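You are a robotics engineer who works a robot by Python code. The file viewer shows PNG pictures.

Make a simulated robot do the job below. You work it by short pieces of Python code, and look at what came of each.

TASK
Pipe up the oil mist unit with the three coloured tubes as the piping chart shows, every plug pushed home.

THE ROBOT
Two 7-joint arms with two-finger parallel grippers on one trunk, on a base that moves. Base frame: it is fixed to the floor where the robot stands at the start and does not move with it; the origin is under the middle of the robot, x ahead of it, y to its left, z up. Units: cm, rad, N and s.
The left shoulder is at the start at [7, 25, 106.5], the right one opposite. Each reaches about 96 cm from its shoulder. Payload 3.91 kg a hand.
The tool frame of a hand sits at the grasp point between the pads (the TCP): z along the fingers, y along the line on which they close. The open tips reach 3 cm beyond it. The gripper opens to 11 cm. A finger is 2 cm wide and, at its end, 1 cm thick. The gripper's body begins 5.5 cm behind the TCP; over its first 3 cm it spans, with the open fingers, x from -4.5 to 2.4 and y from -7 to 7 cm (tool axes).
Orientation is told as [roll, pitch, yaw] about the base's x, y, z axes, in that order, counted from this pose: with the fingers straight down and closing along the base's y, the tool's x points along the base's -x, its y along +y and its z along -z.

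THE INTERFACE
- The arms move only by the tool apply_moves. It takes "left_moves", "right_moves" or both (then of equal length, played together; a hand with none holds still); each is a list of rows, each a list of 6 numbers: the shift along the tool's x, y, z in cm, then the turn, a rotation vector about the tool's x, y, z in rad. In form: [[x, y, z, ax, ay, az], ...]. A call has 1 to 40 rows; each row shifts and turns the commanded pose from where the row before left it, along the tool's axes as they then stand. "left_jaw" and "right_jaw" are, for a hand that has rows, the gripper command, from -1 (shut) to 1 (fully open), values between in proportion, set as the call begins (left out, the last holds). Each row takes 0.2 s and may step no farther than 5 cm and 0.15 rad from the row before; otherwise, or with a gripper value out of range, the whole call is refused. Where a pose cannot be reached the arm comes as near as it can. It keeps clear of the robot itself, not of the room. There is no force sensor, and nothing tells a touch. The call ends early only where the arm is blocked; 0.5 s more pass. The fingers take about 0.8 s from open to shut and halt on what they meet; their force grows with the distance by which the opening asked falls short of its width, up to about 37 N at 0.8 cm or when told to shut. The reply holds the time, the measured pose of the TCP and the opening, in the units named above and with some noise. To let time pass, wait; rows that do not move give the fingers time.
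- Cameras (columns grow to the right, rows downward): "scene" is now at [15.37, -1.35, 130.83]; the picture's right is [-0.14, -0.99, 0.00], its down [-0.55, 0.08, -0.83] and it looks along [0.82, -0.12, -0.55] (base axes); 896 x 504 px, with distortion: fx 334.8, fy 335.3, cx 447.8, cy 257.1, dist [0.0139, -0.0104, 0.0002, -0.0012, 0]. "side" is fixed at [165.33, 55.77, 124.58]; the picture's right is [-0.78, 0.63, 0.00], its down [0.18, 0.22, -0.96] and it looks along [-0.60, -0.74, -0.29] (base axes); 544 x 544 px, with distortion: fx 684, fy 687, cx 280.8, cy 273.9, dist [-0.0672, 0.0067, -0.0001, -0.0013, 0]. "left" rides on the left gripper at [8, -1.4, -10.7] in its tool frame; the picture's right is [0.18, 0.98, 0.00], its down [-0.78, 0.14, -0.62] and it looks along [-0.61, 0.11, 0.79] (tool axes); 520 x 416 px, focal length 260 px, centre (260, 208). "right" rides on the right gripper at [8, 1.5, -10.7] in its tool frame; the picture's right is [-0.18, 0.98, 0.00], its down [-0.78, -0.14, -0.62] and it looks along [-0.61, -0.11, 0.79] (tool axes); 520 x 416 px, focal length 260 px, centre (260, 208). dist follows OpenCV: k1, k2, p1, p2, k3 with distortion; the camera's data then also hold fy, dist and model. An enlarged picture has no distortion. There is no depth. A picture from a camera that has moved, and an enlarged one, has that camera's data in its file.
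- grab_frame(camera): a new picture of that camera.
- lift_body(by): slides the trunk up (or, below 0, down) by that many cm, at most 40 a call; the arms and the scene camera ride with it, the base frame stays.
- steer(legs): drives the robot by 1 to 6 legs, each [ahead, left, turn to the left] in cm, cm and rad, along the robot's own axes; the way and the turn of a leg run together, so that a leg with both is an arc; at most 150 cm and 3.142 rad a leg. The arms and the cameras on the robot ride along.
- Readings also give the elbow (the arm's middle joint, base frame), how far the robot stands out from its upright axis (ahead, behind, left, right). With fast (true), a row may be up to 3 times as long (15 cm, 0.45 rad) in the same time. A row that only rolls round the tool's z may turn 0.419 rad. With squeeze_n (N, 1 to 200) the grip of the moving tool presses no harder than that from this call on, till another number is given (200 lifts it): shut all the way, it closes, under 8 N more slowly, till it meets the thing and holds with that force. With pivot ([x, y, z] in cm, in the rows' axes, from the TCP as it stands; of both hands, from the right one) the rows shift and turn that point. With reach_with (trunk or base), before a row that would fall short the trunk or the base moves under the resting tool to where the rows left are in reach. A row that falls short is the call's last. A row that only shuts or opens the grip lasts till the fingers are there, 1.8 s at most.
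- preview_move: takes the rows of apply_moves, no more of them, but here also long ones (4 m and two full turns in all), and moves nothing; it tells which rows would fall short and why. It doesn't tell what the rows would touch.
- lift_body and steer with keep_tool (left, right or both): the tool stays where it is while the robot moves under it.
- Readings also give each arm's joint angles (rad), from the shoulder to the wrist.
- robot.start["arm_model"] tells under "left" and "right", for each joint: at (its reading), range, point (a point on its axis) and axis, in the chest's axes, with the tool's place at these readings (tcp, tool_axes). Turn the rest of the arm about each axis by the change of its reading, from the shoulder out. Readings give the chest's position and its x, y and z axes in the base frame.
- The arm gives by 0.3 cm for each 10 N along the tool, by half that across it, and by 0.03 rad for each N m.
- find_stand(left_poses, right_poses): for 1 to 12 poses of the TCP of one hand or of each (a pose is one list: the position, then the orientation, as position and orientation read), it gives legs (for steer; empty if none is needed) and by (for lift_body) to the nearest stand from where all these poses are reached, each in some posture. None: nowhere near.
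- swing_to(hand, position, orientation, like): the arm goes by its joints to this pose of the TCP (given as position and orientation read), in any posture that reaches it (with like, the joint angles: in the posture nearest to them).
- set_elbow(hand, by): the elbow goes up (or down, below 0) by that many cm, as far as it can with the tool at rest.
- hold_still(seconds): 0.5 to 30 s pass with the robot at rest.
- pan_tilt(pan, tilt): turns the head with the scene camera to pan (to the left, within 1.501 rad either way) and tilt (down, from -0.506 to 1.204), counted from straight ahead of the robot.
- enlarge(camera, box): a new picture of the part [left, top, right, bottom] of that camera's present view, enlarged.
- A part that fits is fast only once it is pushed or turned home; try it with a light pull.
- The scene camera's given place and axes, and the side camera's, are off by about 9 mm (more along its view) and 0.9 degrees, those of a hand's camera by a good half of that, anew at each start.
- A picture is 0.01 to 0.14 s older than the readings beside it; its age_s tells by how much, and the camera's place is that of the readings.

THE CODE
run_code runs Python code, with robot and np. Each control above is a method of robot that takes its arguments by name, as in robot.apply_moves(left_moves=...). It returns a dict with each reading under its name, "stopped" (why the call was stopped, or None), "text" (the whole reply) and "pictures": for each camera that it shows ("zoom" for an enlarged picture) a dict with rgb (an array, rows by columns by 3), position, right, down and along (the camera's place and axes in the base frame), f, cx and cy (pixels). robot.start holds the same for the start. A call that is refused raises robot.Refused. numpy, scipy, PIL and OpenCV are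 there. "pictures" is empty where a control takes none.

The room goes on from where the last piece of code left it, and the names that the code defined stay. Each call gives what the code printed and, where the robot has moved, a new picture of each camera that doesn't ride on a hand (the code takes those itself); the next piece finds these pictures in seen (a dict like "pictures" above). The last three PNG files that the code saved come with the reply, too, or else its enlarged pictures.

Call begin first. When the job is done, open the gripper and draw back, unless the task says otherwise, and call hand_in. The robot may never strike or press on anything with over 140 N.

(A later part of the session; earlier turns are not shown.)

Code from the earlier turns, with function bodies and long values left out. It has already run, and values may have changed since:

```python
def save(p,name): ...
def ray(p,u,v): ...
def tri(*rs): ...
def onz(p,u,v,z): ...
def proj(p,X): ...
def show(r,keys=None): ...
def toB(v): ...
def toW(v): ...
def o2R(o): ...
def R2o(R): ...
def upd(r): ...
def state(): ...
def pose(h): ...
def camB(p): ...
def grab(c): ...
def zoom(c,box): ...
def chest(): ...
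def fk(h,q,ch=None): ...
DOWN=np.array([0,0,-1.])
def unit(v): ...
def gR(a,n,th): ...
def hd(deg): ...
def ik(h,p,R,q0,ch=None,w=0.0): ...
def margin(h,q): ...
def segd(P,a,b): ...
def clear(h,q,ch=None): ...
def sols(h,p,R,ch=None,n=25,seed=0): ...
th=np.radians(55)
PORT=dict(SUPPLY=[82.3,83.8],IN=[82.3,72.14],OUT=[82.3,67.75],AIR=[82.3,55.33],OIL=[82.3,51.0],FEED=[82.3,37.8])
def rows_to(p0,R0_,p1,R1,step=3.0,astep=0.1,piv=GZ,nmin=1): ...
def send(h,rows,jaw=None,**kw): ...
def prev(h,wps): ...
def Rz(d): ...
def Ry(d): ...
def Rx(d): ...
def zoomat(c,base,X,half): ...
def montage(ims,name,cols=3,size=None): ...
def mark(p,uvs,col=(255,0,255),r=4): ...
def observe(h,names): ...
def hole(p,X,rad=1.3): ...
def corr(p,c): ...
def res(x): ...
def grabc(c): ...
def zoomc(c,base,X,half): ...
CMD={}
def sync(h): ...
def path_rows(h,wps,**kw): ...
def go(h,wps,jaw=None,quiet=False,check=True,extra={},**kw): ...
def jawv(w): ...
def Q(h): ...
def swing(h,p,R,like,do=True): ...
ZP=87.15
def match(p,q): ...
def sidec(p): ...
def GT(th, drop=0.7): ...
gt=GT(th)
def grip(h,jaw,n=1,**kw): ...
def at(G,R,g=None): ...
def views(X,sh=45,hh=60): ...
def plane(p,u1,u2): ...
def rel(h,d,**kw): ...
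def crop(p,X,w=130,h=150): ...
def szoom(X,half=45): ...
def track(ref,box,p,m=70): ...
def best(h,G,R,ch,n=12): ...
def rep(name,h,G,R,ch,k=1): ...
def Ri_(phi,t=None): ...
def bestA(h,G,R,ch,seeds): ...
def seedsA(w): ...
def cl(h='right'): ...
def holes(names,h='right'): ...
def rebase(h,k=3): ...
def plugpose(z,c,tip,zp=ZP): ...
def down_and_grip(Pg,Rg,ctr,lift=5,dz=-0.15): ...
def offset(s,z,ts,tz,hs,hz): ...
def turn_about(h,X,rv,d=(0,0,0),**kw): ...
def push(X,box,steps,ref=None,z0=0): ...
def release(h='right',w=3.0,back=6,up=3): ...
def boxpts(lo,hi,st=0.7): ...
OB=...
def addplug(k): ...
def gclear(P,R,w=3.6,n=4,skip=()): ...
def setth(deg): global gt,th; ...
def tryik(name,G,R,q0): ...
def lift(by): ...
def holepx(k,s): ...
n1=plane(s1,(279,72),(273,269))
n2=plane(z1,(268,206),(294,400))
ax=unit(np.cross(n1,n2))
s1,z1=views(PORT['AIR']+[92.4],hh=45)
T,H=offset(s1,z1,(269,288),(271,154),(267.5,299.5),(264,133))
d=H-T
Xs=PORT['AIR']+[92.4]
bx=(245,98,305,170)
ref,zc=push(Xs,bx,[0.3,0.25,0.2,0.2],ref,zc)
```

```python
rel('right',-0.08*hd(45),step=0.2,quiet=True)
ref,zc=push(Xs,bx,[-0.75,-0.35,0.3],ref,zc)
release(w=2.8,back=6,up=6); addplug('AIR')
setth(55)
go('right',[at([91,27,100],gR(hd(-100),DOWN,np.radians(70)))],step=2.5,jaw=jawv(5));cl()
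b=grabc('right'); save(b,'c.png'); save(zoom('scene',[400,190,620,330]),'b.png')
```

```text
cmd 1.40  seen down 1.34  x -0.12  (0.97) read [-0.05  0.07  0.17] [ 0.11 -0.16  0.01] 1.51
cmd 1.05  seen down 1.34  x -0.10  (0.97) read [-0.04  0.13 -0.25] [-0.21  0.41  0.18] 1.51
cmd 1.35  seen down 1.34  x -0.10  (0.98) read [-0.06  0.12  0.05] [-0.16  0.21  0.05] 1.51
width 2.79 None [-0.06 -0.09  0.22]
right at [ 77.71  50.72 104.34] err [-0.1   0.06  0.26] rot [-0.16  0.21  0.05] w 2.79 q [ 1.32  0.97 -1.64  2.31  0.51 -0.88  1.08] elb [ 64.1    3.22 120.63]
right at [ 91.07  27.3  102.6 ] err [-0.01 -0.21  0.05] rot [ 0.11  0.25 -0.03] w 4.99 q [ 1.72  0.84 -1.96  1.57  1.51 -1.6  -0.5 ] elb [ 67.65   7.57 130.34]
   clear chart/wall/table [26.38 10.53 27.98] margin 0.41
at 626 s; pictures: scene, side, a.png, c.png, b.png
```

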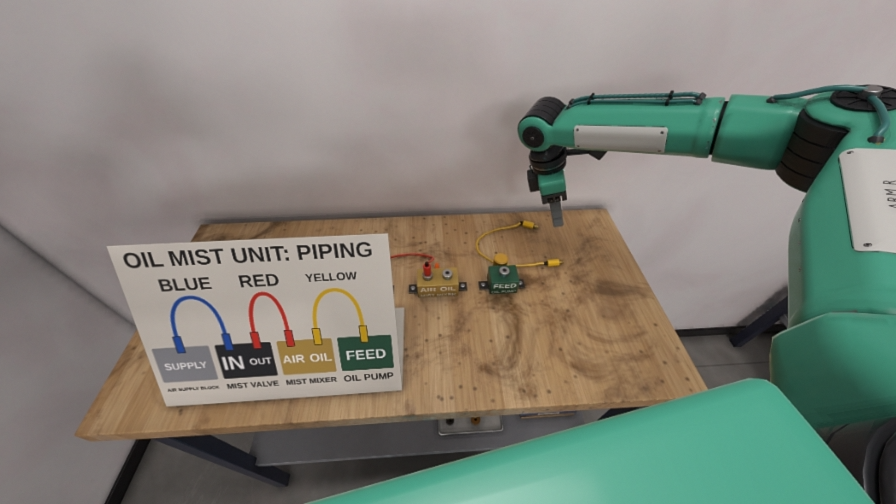

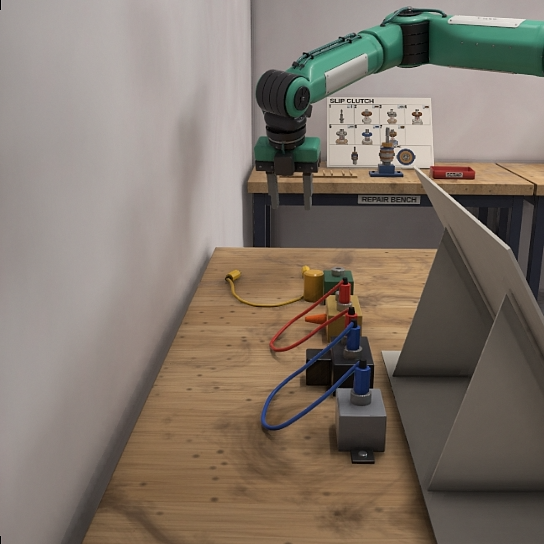

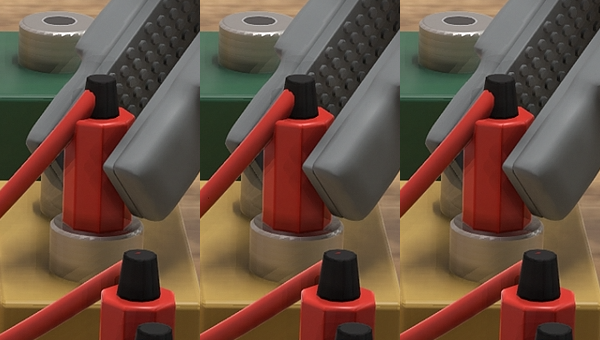

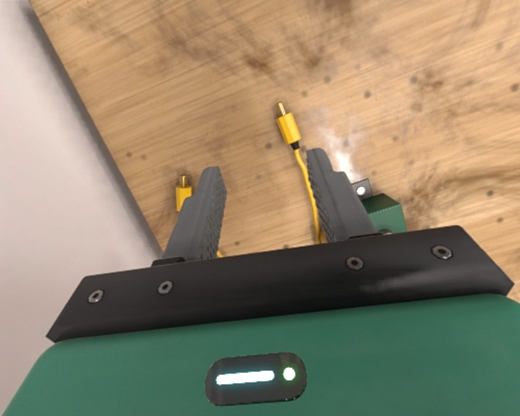

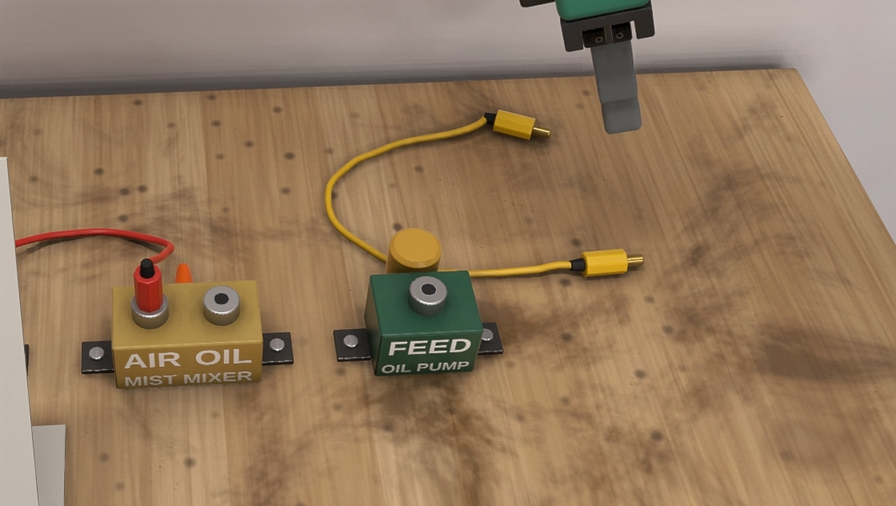

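```python
T=onz(b,280,103,ZP);B=onz(b,296,149,ZP); a=unit(T-B); ctr=T-2.75*a; print(ctr,a)
Rg=gR(a,DOWN,th); print(gclear(*at(ctr-0.4*a,Rg)))
go('right',[at(ctr+[0,0,6],Rg)],step=2,jaw=jawv(4.2));cl()
b=grabc('right'); zA=zoomc('right',b,ctr,50); save(zA,'b.png')
```

```text
[88.24 24.99 87.15] [ 0.03 -1.    0.  ]
[(2.0, 'pump', 'motor'), (2.5, 'res', 'motor'), (3.5, 'pFEED', 'motor'), (4.2, 'pump', 'rail')]
right at [88.19 25.96 95.53] err [-0.02 -0.18  0.05] rot [0.05 0.1  0.02] w 4.22 q [ 1.67  0.77 -2.12  1.66  1.3  -1.62 -0.49] elb [ 69.21   9.52 128.31]
   clear chart/wall/table [21.76 14.89 18.59] margin 0.39
at 627 s; pictures: scene, side, b.png
```

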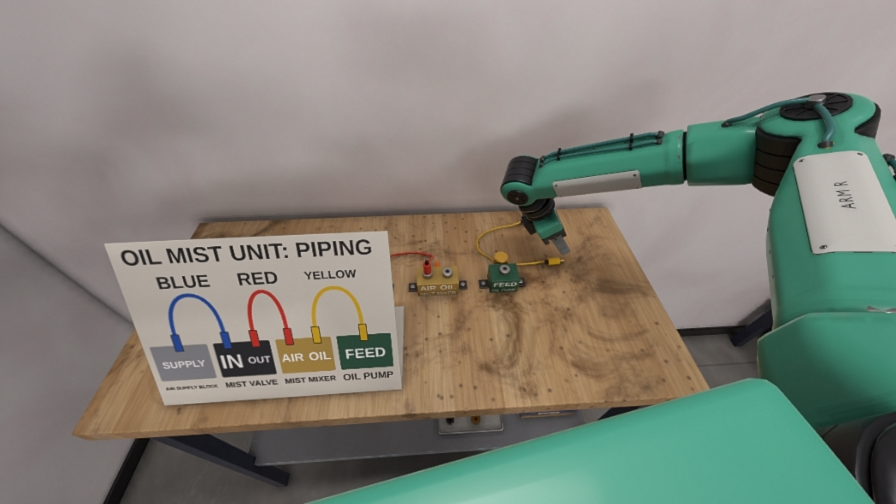

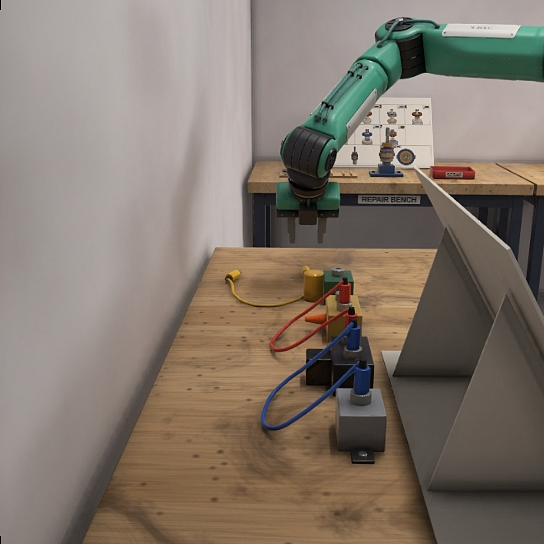

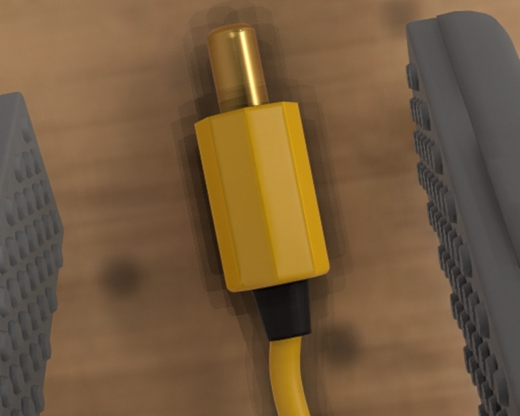

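```python
rebase('right',2)
ctr,a=plugpose(zA,[(195,124),(298,102),(330,271),(228,291)],(231,25))
Rg=gR(a,DOWN,th); Pg=ctr-0.4*a-Rg@gt
go('right',[(Pg+[0,0,1.3],Rg)],jaw=jawv(3.6),step=1.5)
z=down_and_grip(Pg,Rg,ctr,lift=8); save(z,'a.png')
save(zoom('scene',[440,190,620,300]),'b.png')
```

```text
rebase [-0.02 -0.19  0.05] [ 0.08  0.17 -0.01]
ctr [88.16 24.86 87.15] dir [ 0.06 -1.    0.  ] [ 0.07 -1.    0.  ] len 2.71 wid 1.67 1.65
right at [88.17 26.44 90.53] err [ 0.1   0.03 -0.25] rot [-0.12 -0.1  -0.22] w 3.59 q [ 1.59  0.73 -2.15  1.61  1.24 -1.54 -0.47] elb [ 70.03  11.   126.39]
right at [88.07 26.6  89.24] err [ 0.01  0.19 -0.09] rot [-0.28 -0.21 -0.15] w 3.59 q [ 1.56  0.72 -2.15  1.59  1.23 -1.52 -0.46] elb [ 70.01  11.63 125.42]
width 1.6 None [ 0.05  0.2  -0.07]
width 1.56 None [ 0.04  0.19 -0.09]
right at [87.92 26.47 97.35] err [-0.14  0.06 -0.13] rot [-0.16 -0.34 -0.22] w 1.55 q [ 1.68  0.78 -2.1   1.69  1.28 -1.64 -0.5 ] elb [ 69.13   9.34 129.54]
at 634 s; pictures: scene, side, a.png, b.png
```

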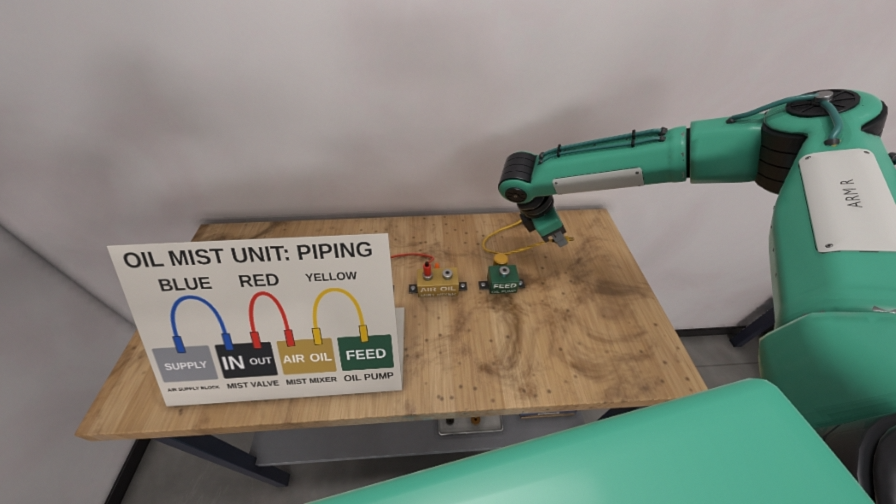

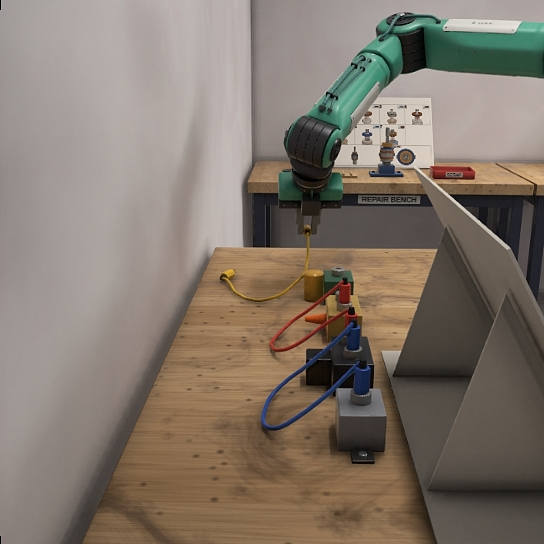

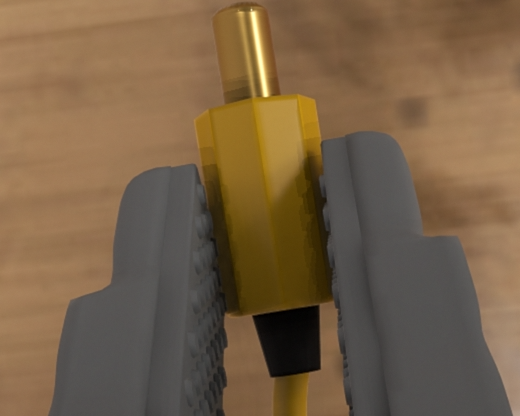

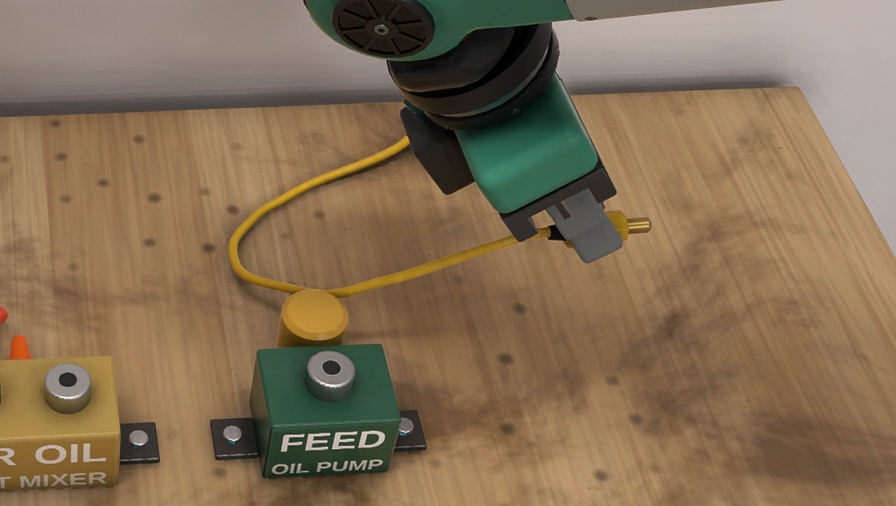

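```python
go('right',[at([86,27,99],gR(hd(-100),DOWN,np.radians(95))),at([83,33,101],Ri_(50))],step=0.8,astep=0.05);cl()
robot.hold_still(seconds=1.5)
save(sidec(zoom('side',[200,170,400,370])),'a.png')
```

```text
right at [ 81.38  31.36 102.21] err [-0.12  0.15  0.05] rot [-0.11  0.05 -0.12] w 1.55 q [ 1.4   1.45 -1.81  2.15  1.17 -0.29  0.17] elb [ 48.94  -7.51 125.23]
   clear chart/wall/table [26.55 31.5  20.42] margin 0.36
at 643 s; pictures: scene, side, a.png
```

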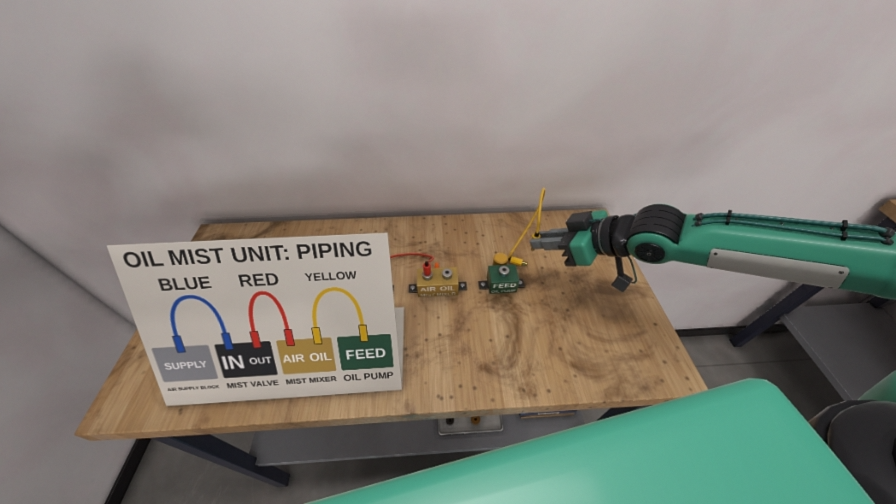

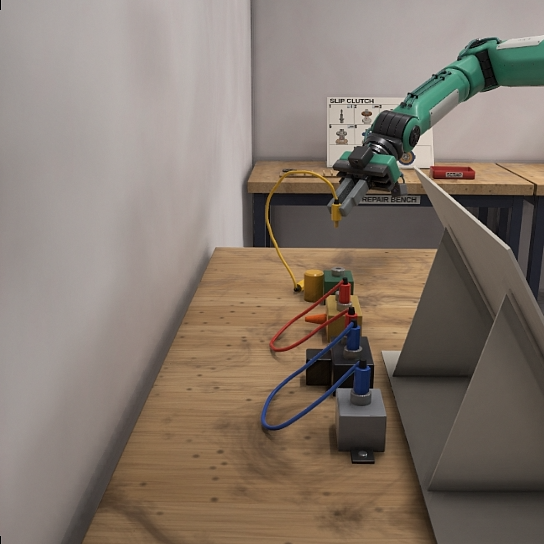

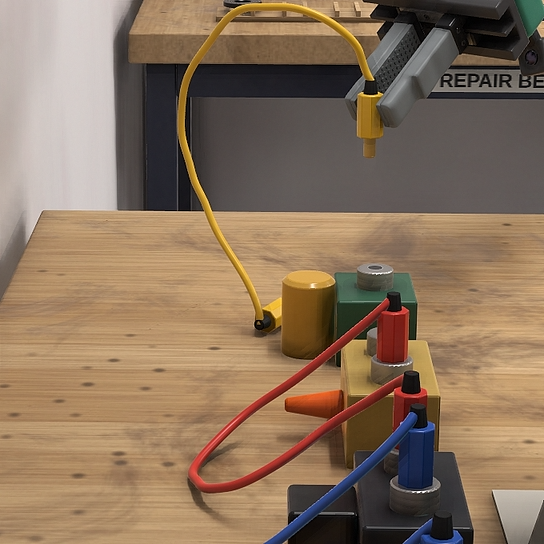

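```python
Rq=gR(hd(195),DOWN,th)
go('right',[at([77,25,103],Ri_(30)),at([72,24,101],gR(hd(200),DOWN,np.pi/2)),at([69,24,96],Rq)],step=0.7,astep=0.04);cl()
robot.hold_still(seconds=1.5)
save(zoom('scene',[470,220,690,380]),'a.png');save(grabc('right'),'b.png')
```

```text
right at [70.13 24.34 98.12] err [ 0.01  0.04 -0.21] rot [ 0.28 -0.15 -0.13] w 1.51 q [ 1.37  1.16 -1.69  1.93  1.78 -1.78  0.72] elb [ 58.89  -1.45 123.5 ]
   clear chart/wall/table [27.4  22.27 21.2 ] margin 0.23
at 657 s; pictures: scene, side, a.png, b.png
```

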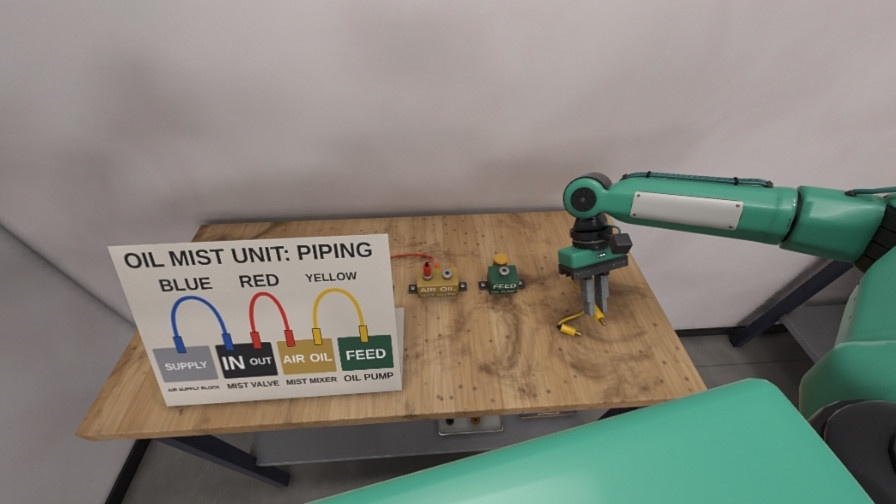

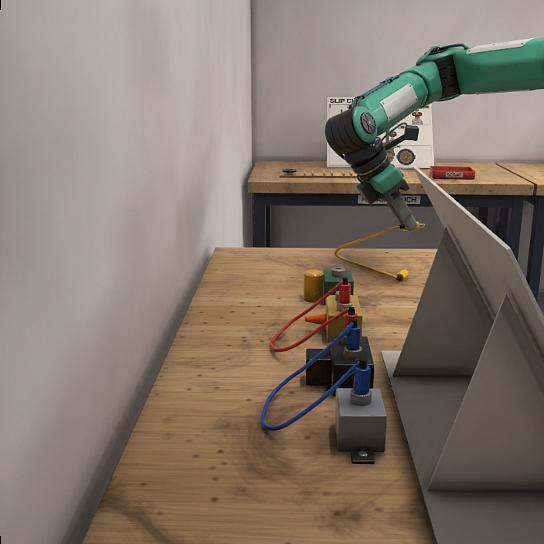

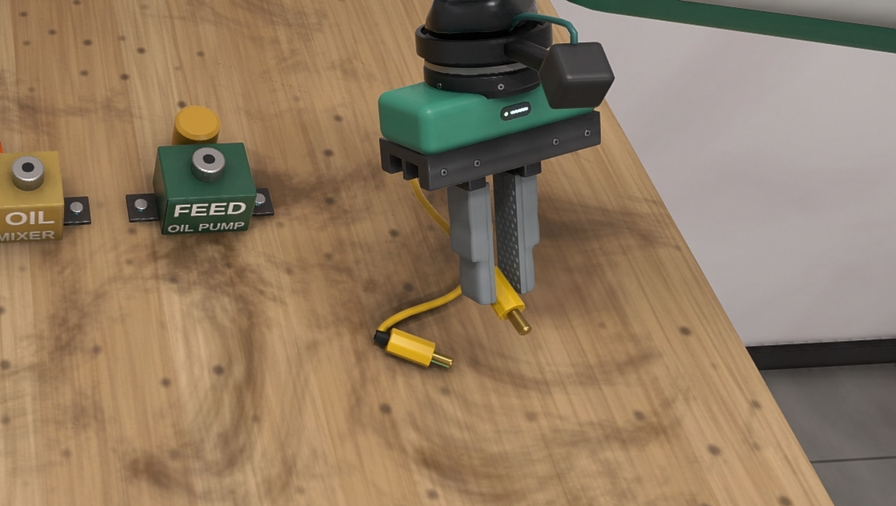

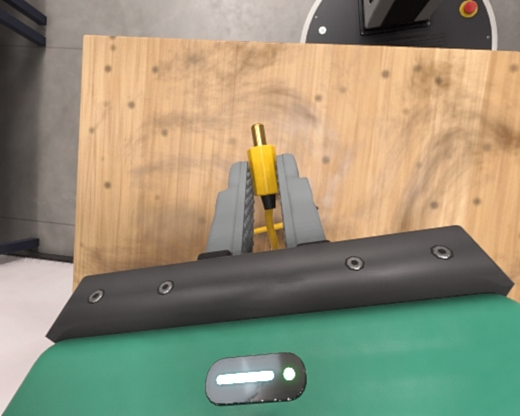

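```python
Rq=gR(hd(165),DOWN,th)
go('right',[at([68,15,96],Rq),at([67.5,14,91],Rq)],step=0.7,astep=0.04);cl()
robot.hold_still(seconds=1.5)
save(zoom('scene',[470,220,690,380]),'a.png');save(grabc('right'),'b.png')
```

```text
right at [68.55 13.96 93.18] err [-0.07  0.26 -0.15] rot [ 0.17 -0.1  -0.12] w 1.51 q [ 1.24  1.41 -1.69  1.79  1.87 -1.57  0.77] elb [ 50.07  -6.49 124.43]
   clear chart/wall/table [40.36 23.88 16.19] margin 0.44
at 664 s; pictures: scene, side, a.png, b.png
```

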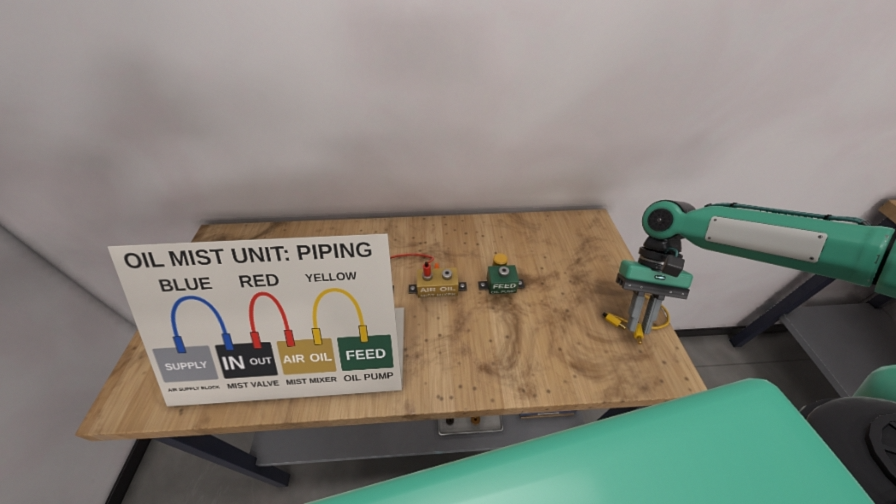

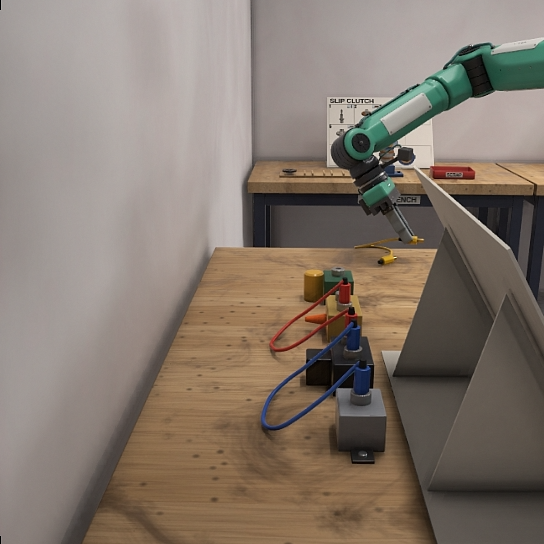

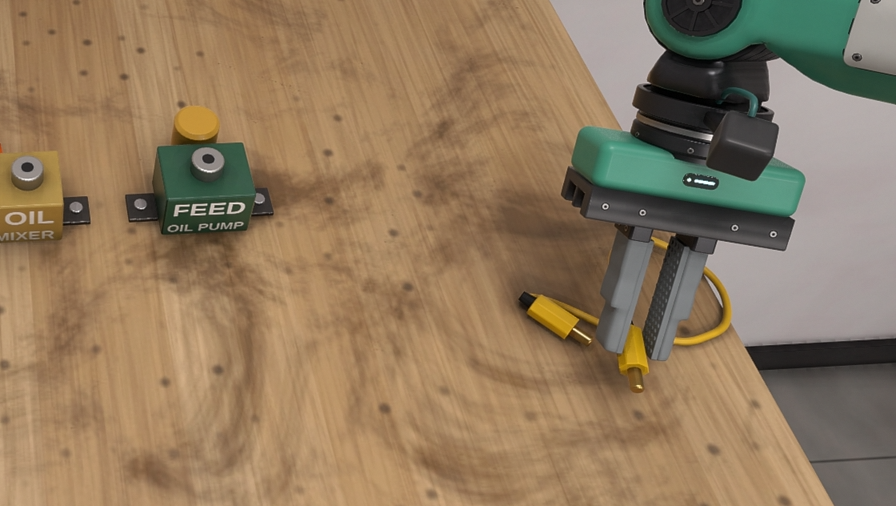

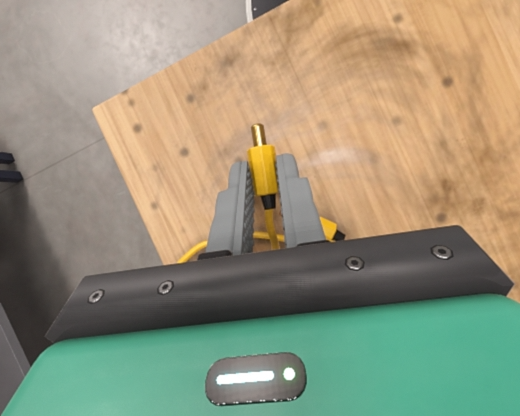

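```python
go('right',[at([68,22,104],gR(hd(200),DOWN,np.radians(65)))],step=0.8,astep=0.05)
lift(8)
Rq=gR(hd(270),DOWN,th); Rq2=gR(hd(270),DOWN,np.radians(70))
go('right',[at([69,32,120],gR(hd(250),DOWN,np.radians(75))),at([69,40,121],Rq2)],step=0.7,astep=0.04);cl()
robot.hold_still(seconds=2.5)
sA=zoom('scene',[380,150,680,370])
go('right',[at([69,36,116],Rq2),at([69,28,111],Rq2),at([69,20,102],Rq)],step=0.6,astep=0.04);cl()
robot.hold_still(seconds=1)
sB=zoom('scene',[380,150,680,370])
save(sA,'a.png');save(sB,'b.png')
```

```text
right at [ 68.65  22.5  106.35] err [-0.04  0.25 -0.15] rot [-0.22 -0.16 -0.32] w 1.51 q [ 1.51  1.31 -1.6   2.12  1.78 -1.85  0.69] elb [ 53.97  -4.78 126.45]
[-0.05  0.2  -0.29]
right at [ 69.01  40.72 123.44] err [ 0.01  0.21 -0.11] rot [ 0.35  0.05 -0.27] w 1.51 q [ 1.96  0.75 -1.81  2.22  1.83 -1.77  0.03] elb [ 67.69  10.17 146.45]
   clear chart/wall/table [20.82 33.96 48.87] margin 0.24
right at [ 68.74  21.26 104.14] err [-0.26  0.11 -0.19] rot [ 0.22 -0.28 -0.34] w 1.51 q [ 1.69  1.1  -2.21  2.25  1.16 -1.73 -0.15] elb [ 61.09  -0.28 136.23]
   clear chart/wall/table [24.45 34.05 27.11] margin 0.26
at 693 s; pictures: scene, side, a.png, b.png
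```

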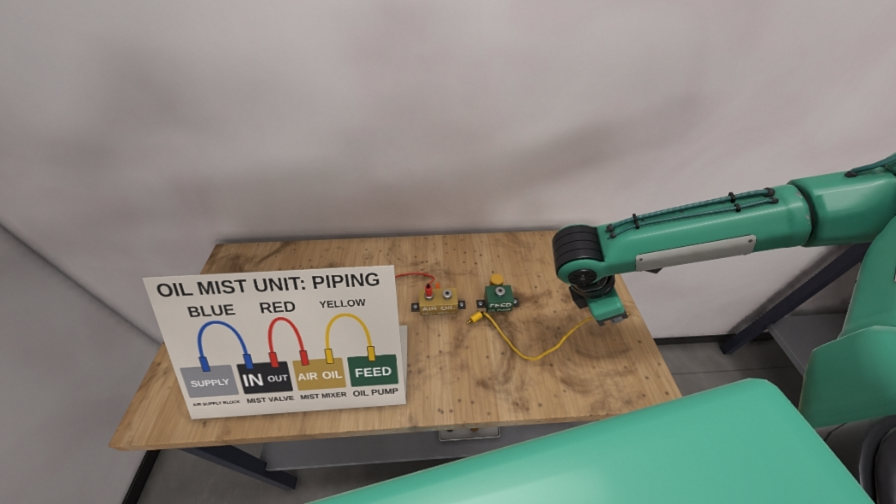

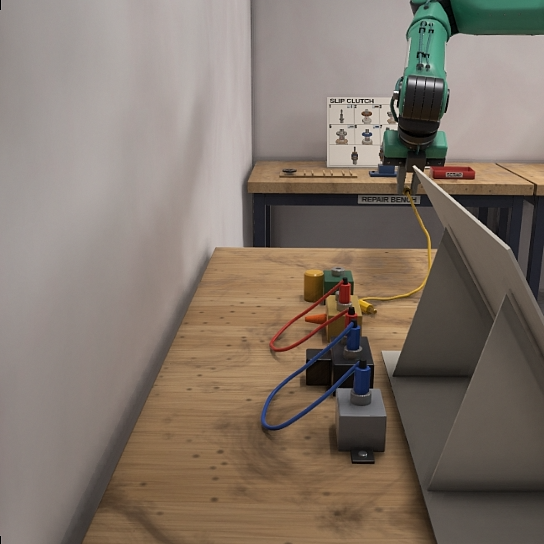

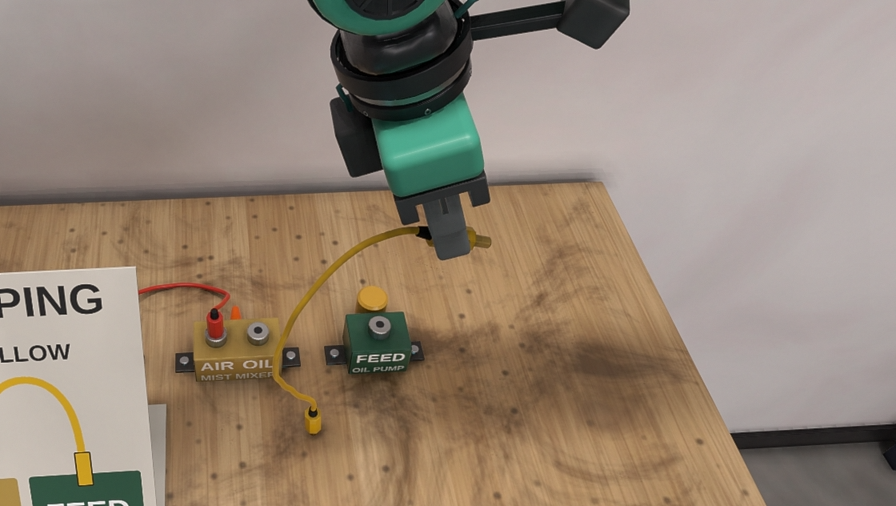

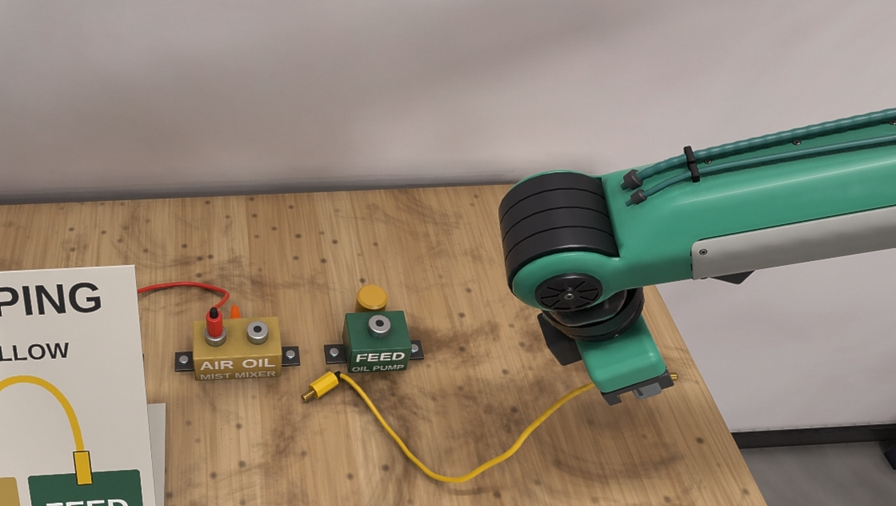

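```python
Rq=gR(hd(250),DOWN,th)
go('right',[at([63,13,103],Rq),at([63,11,101],Rq)],step=0.6,astep=0.04);cl()
robot.hold_still(seconds=1)
save(zoom('scene',[420,230,720,430]),'a.png')
```

```text
right at [ 63.45  12.2  103.16] err [ 0.05  0.11 -0.17] rot [ 0.26 -0.1  -0.25] w 1.55 q [ 1.68  1.41 -2.21  2.26  1.16 -1.75 -0.1 ] elb [ 50.01  -6.79 134.71]
   clear chart/wall/table [33.77 35.61 26.15] margin 0.26
at 699 s; pictures: scene, side, a.png
```

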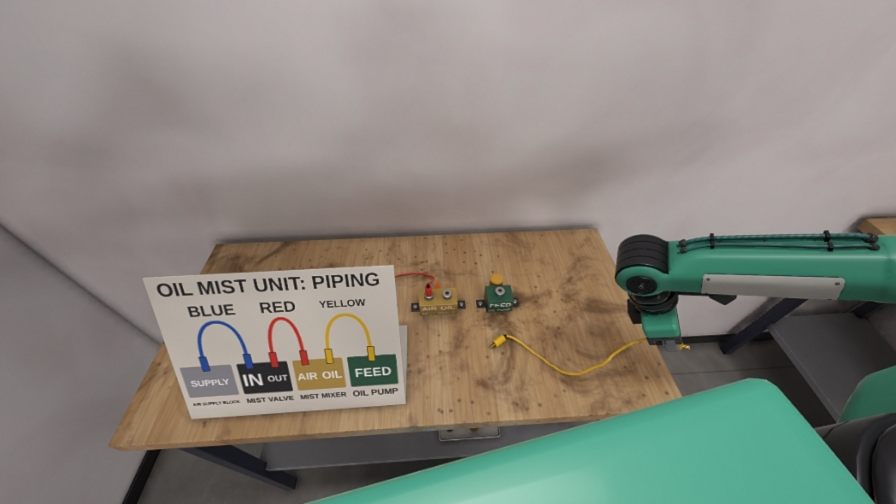

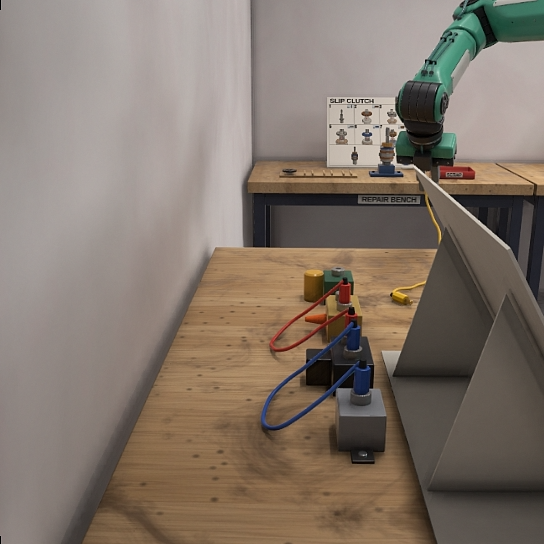

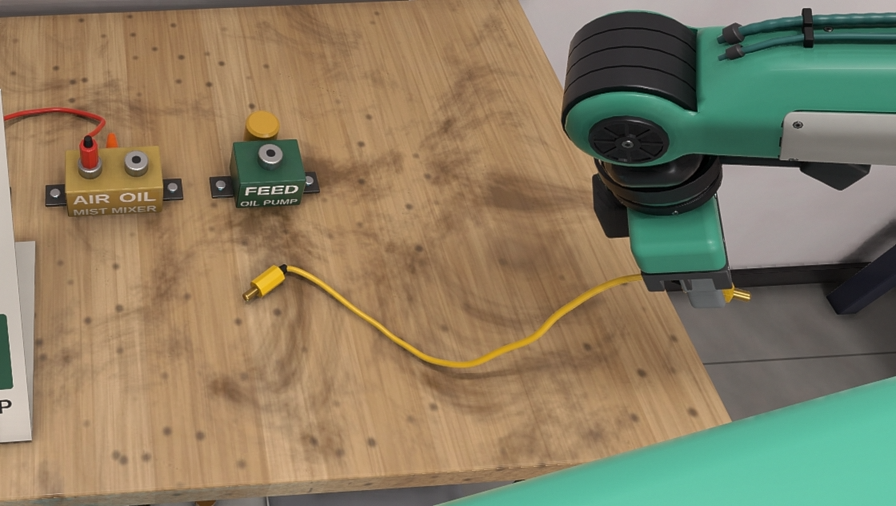

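```python
Rq=gR(hd(290),DOWN,th)
go('right',[at([68,13,94],Rq),at([69,13.5,89],Rq),at([69,13.5,87.3],Rq)],step=0.6,astep=0.05);cl()
grip('right',jawv(3.4),n=3)
rel('right',[0,0,9],step=1.5)
robot.hold_still(seconds=1)
lift(-4)
go('right',[at([70,34,100],gR(hd(160),DOWN,np.radians(70)))],step=2.5,jaw=jawv(4.5));cl()
b=grabc('right');save(b,'b.png')
```

```text
right at [68.54 15.   89.79] err [-0.06  0.42  0.16] rot [ 0.26 -0.41 -0.27] w 1.55 q [ 1.26  1.19 -2.16  2.1   0.6  -1.46 -0.43] elb [ 56.81  -2.67 128.78]
   clear chart/wall/table [30.41 37.96 12.67] margin 0.41
width 3.44 None [-0.08  0.28 -0.  ]
right at [68.64 14.85 98.76] err [0.03 0.26 0.13] rot [ 0.28 -0.3  -0.34] w 3.44 q [ 1.39  1.33 -2.06  2.27  0.7  -1.6  -0.58] elb [ 52.62  -5.45 131.88]
[-0.12  0.25  0.09]
right at [ 70.44  33.94 102.96] err [-0.04  0.11  0.41] rot [ 0.01 -0.13 -0.05] w 4.54 q [ 1.37  1.13 -1.62  2.08  1.73 -1.44  1.45] elb [ 59.54  -0.97 126.87]
   clear chart/wall/table [19.79 26.32 28.12] margin 0.43
at 714 s; pictures: scene, side, b.png
```

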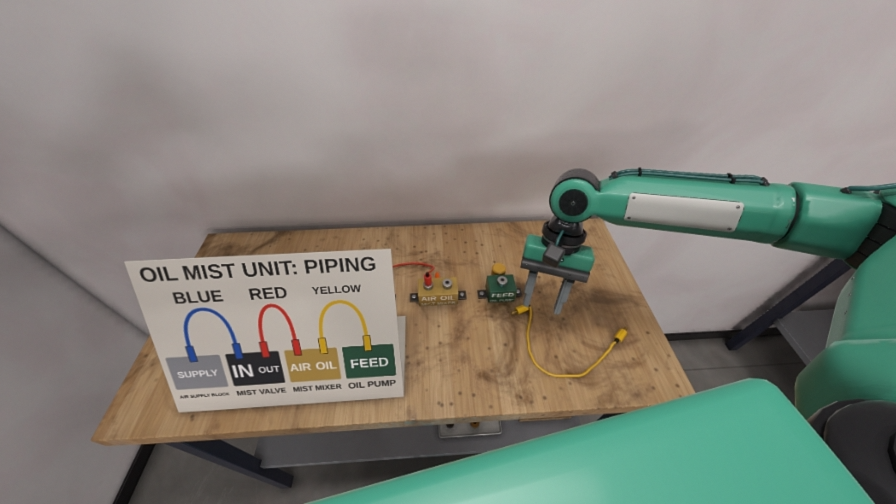

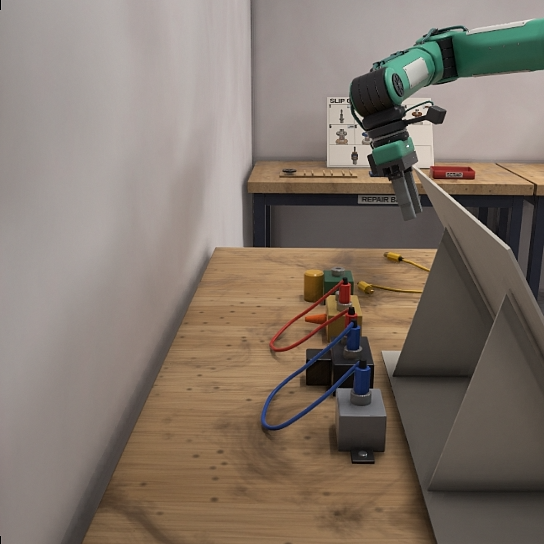

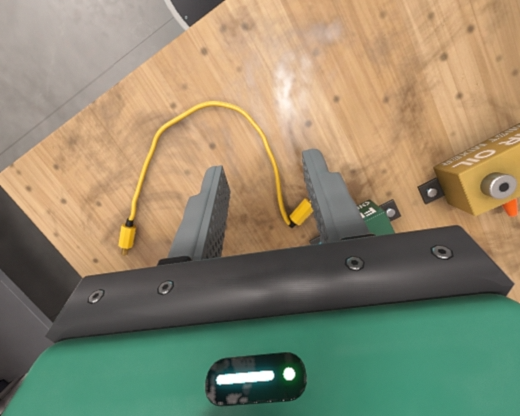

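```python
rebase('right',3)
c=onz(b,301,212,ZP); print(c)
a=hd(117); Rg=gR(a,DOWN,th)
go('right',[at(c+[0,0,7.5],Rg)],step=2,jaw=jawv(4.2));cl()
b=grabc('right'); zA=zoomc('right',b,c,60); save(b,'a.png'); save(zA,'b.png')
```

```text
rebase [-0.02  0.26  0.23] [ 0.18 -0.28 -0.22]
[77.35 34.04 87.15]
right at [77.75 32.9  96.84] err [-0.12 -0.1  -0.14] rot [-0.28  0.44 -0.1 ] w 4.26 q [ 1.19  1.15 -1.58  1.78  1.98 -1.11  1.7 ] elb [ 58.06  -1.61 124.39]
   clear chart/wall/table [24.86 19.8  19.85] margin 0.73
at 716 s; pictures: scene, side, a.png, b.png
```

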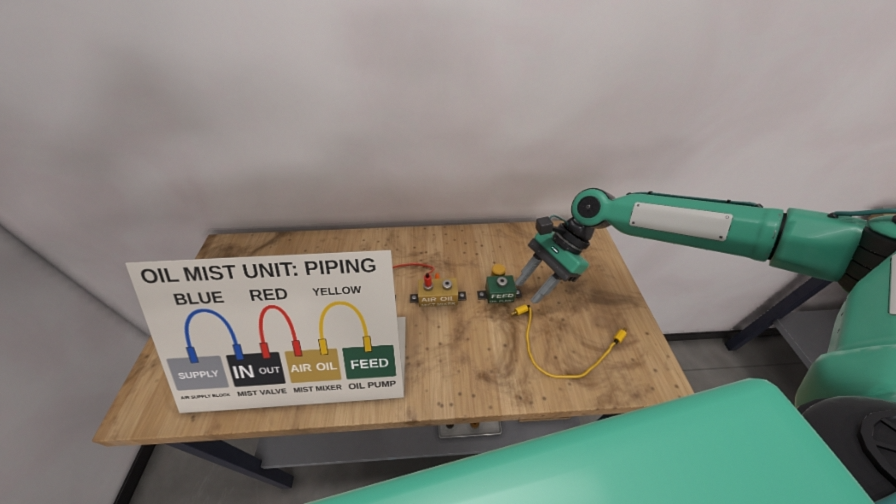

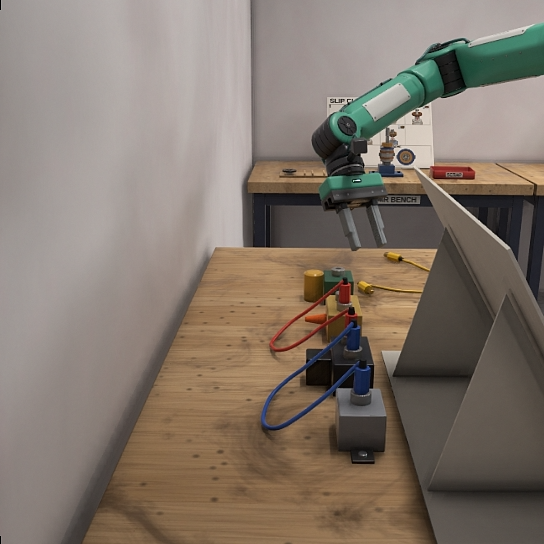

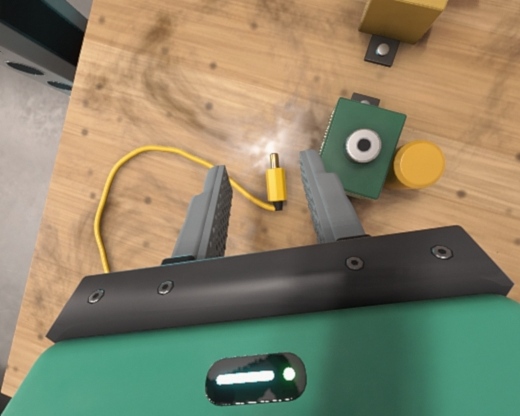

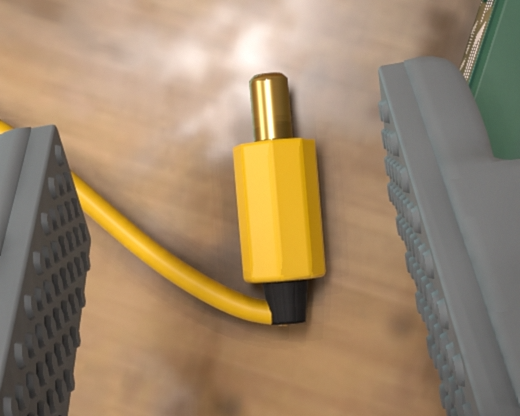

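```python
ctr,a=plugpose(zA,[(233,146),(316,140),(327,276),(244,281)],(268,74))
print('pump corners',onz(b,340,97,90.5),onz(b,379,198,90.5),onz(b,407,113,90.5),onz(b,323,165,90.5)); holes(['FEED'])
OB['tab']=boxpts([81.5,32.3,86.3],[84.2,35.2,86.9])
Rg=gR(a,DOWN,th); Pg=ctr-0.28*a-Rg@gt; print(gclear(Pg,Rg,w=2.7,n=6))
```

```text
ctr [77.71 34.14 87.15] dir [-0.4   0.92  0.  ] [-0.39  0.92  0.  ] len 2.76 wid 1.68 1.69
pump corners [80.26 41.45 90.5 ] [85.24 35.46 90.5 ] [85.02 41.65 90.5 ] [80.7 36.5 90.5]
FEED [82.75 38.4  91.73]
[(0.3, 'pump', 'F1'), (0.3, 'pump', 'f1'), (1.2, 'tab', 'f1'), (1.7, 'tab', 'F1'), (2.5, 'pFEED', 'F1'), (3.1, 'pFEED', 'f1')]
at 716 s; pictures: 1008_zoom.png
```

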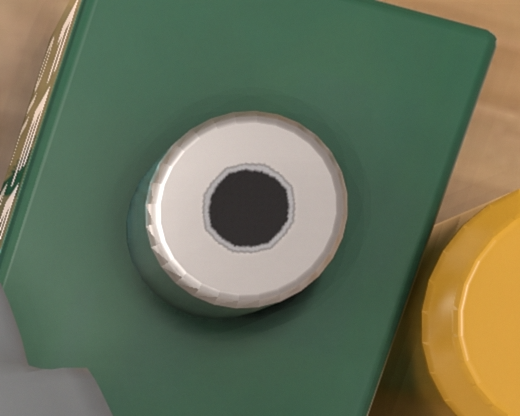

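```python
Pg=Pg-0.1*np.array([a[1],-a[0],0])
grip('right',jawv(2.7),n=2)
go('right',[(Pg+[0,0,4.0],Rg)],step=1.0)
save(zoomc('right',grabc('right'),ctr,75),'a.png')
go('right',[(Pg+[0,0,1.6],Rg)],step=0.5)
save(zoomc('right',grabc('right'),ctr,75),'b.png')
```

```text
width 2.74 None [-0.13 -0.17 -0.11]
right at [78.2  32.86 93.31] err [ 0.02  0.08 -0.17] rot [ 0.04  0.22 -0.01] w 2.74 q [ 1.16  1.14 -1.62  1.74  1.98 -1.01  1.7 ] elb [ 58.23  -1.37 123.49]
right at [78.12 32.8  91.05] err [-0.07  0.02 -0.03] rot [ 0.04  0.22 -0.01] w 2.74 q [ 1.12  1.12 -1.63  1.71  1.97 -0.98  1.67] elb [ 58.63  -0.93 122.53]
at 720 s; pictures: scene, side, a.png, b.png
```

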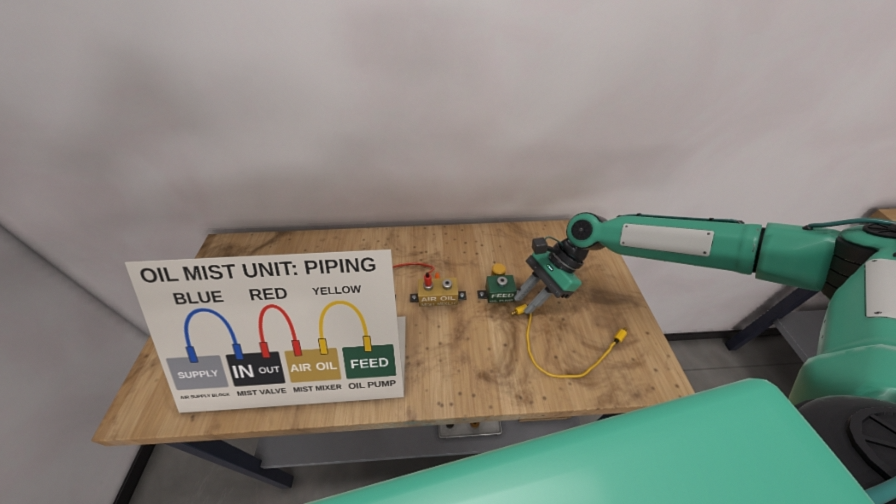

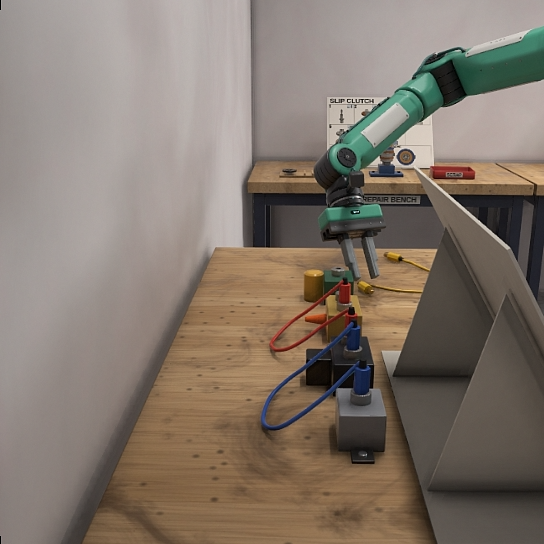

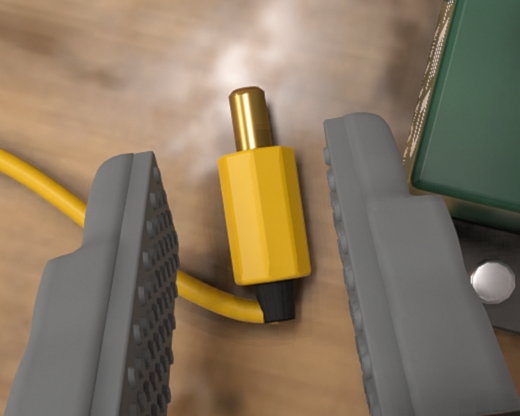

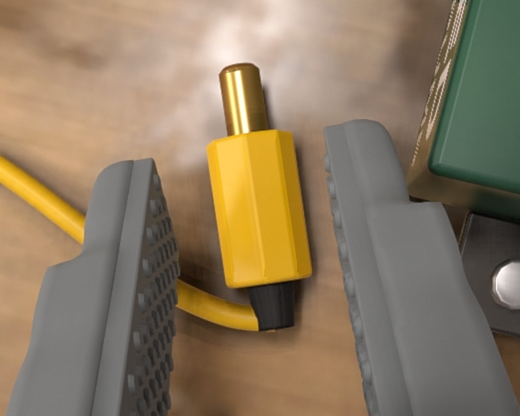

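```python
go('right',[(Pg+[0,0,0.6]+0.25*a,Rg),(Pg+[0,0,-0.05]+0.25*a,Rg),(Pg+[0,0,-0.1],Rg)],step=0.3)
save(zoomc('right',grabc('right'),ctr,70),'b.png'); save(szoom(ctr),'c.png')
```

```text
right at [78.09 32.8  89.42] err [-0.1   0.02  0.04] rot [ 0.04  0.22 -0.01] w 2.74 q [ 1.09  1.1  -1.63  1.68  1.97 -0.96  1.64] elb [ 58.87  -0.67 121.49]
at 722 s; pictures: scene, side, b.png, c.png
```

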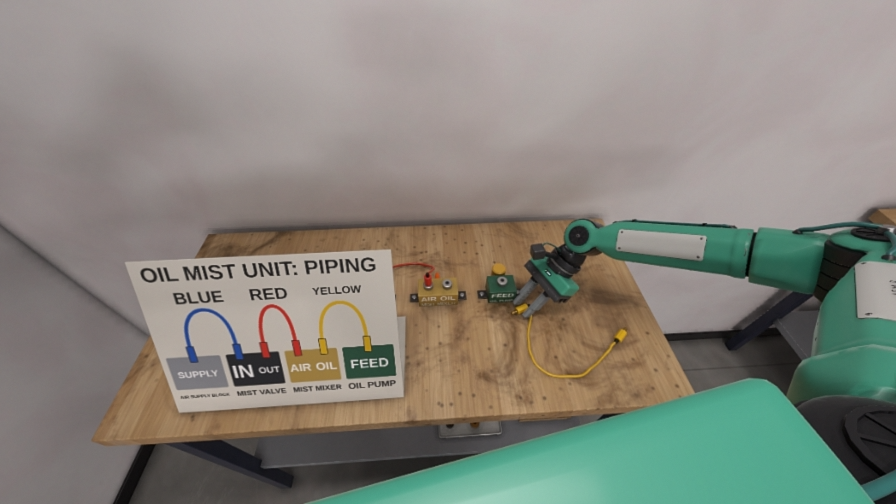

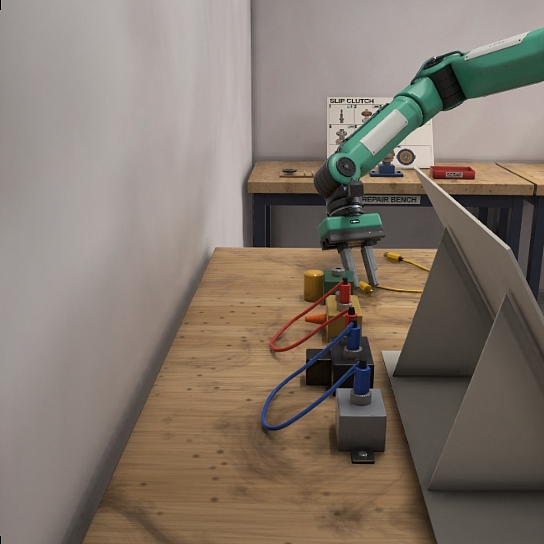

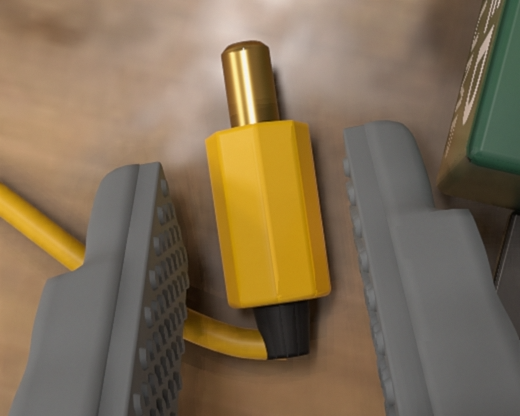

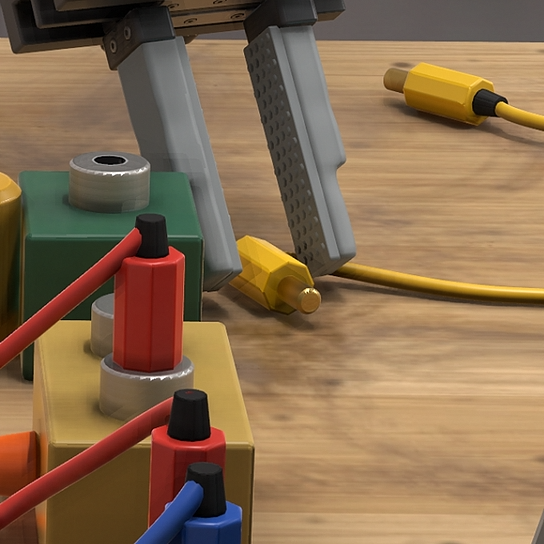

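```python
grip('right',-1,squeeze_n=15); grip('right',-1,n=2,squeeze_n=200)
go('right',[(Pg+[-0.3,0,3],Rg),(Pg+[-3,-3,9],Rg)],step=0.8)
Gn=CMD['right'][0]+CMD['right'][1]@gt
save(zoomc('right',grabc('right'),Gn,60),'a.png')
go('right',[at([73,25,106],gR(hd(140),DOWN,np.radians(75)))],step=0.8,astep=0.05);cl()
lift(6)
go('right',[at([75,22,121],gR(hd(170),DOWN,np.radians(105))),at([80,20,129],Ri_(10))],step=0.7,astep=0.04);cl()
robot.hold_still(seconds=2)
```

```text
width 1.57 None [ 0.02 -0.03 -0.07]
width 1.51 None [ 0.02  0.   -0.05]
right at [75.18 30.01 98.41] err [-0.01  0.23 -0.07] rot [-0.07  0.48 -0.1 ] w 1.56 q [ 1.21  1.28 -1.6   1.89  1.99 -1.08  1.73] elb [ 54.27  -4.59 126.03]
right at [ 73.27  24.9  108.53] err [ 0.05  0.09 -0.06] rot [-0.01  0.25 -0.04] w 1.56 q [ 1.41  1.36 -1.49  2.07  1.76 -1.51  1.57] elb [ 52.02  -5.98 129.43]
   clear chart/wall/table [29.72 25.72 34.26] margin 0.45
[ 0.12  0.   -0.03]
right at [ 77.85  19.74 130.21] err [0.15 0.14 0.05] rot [-0.15  0.09  0.38] w 1.56 q [ 1.55  1.76 -1.39  2.43  1.02 -0.96  0.86] elb [ 36.54  -9.86 137.24]
   clear chart/wall/table [40.06 40.56 43.64] margin 0.09
at 744 s; pictures: scene, side, a.png
```

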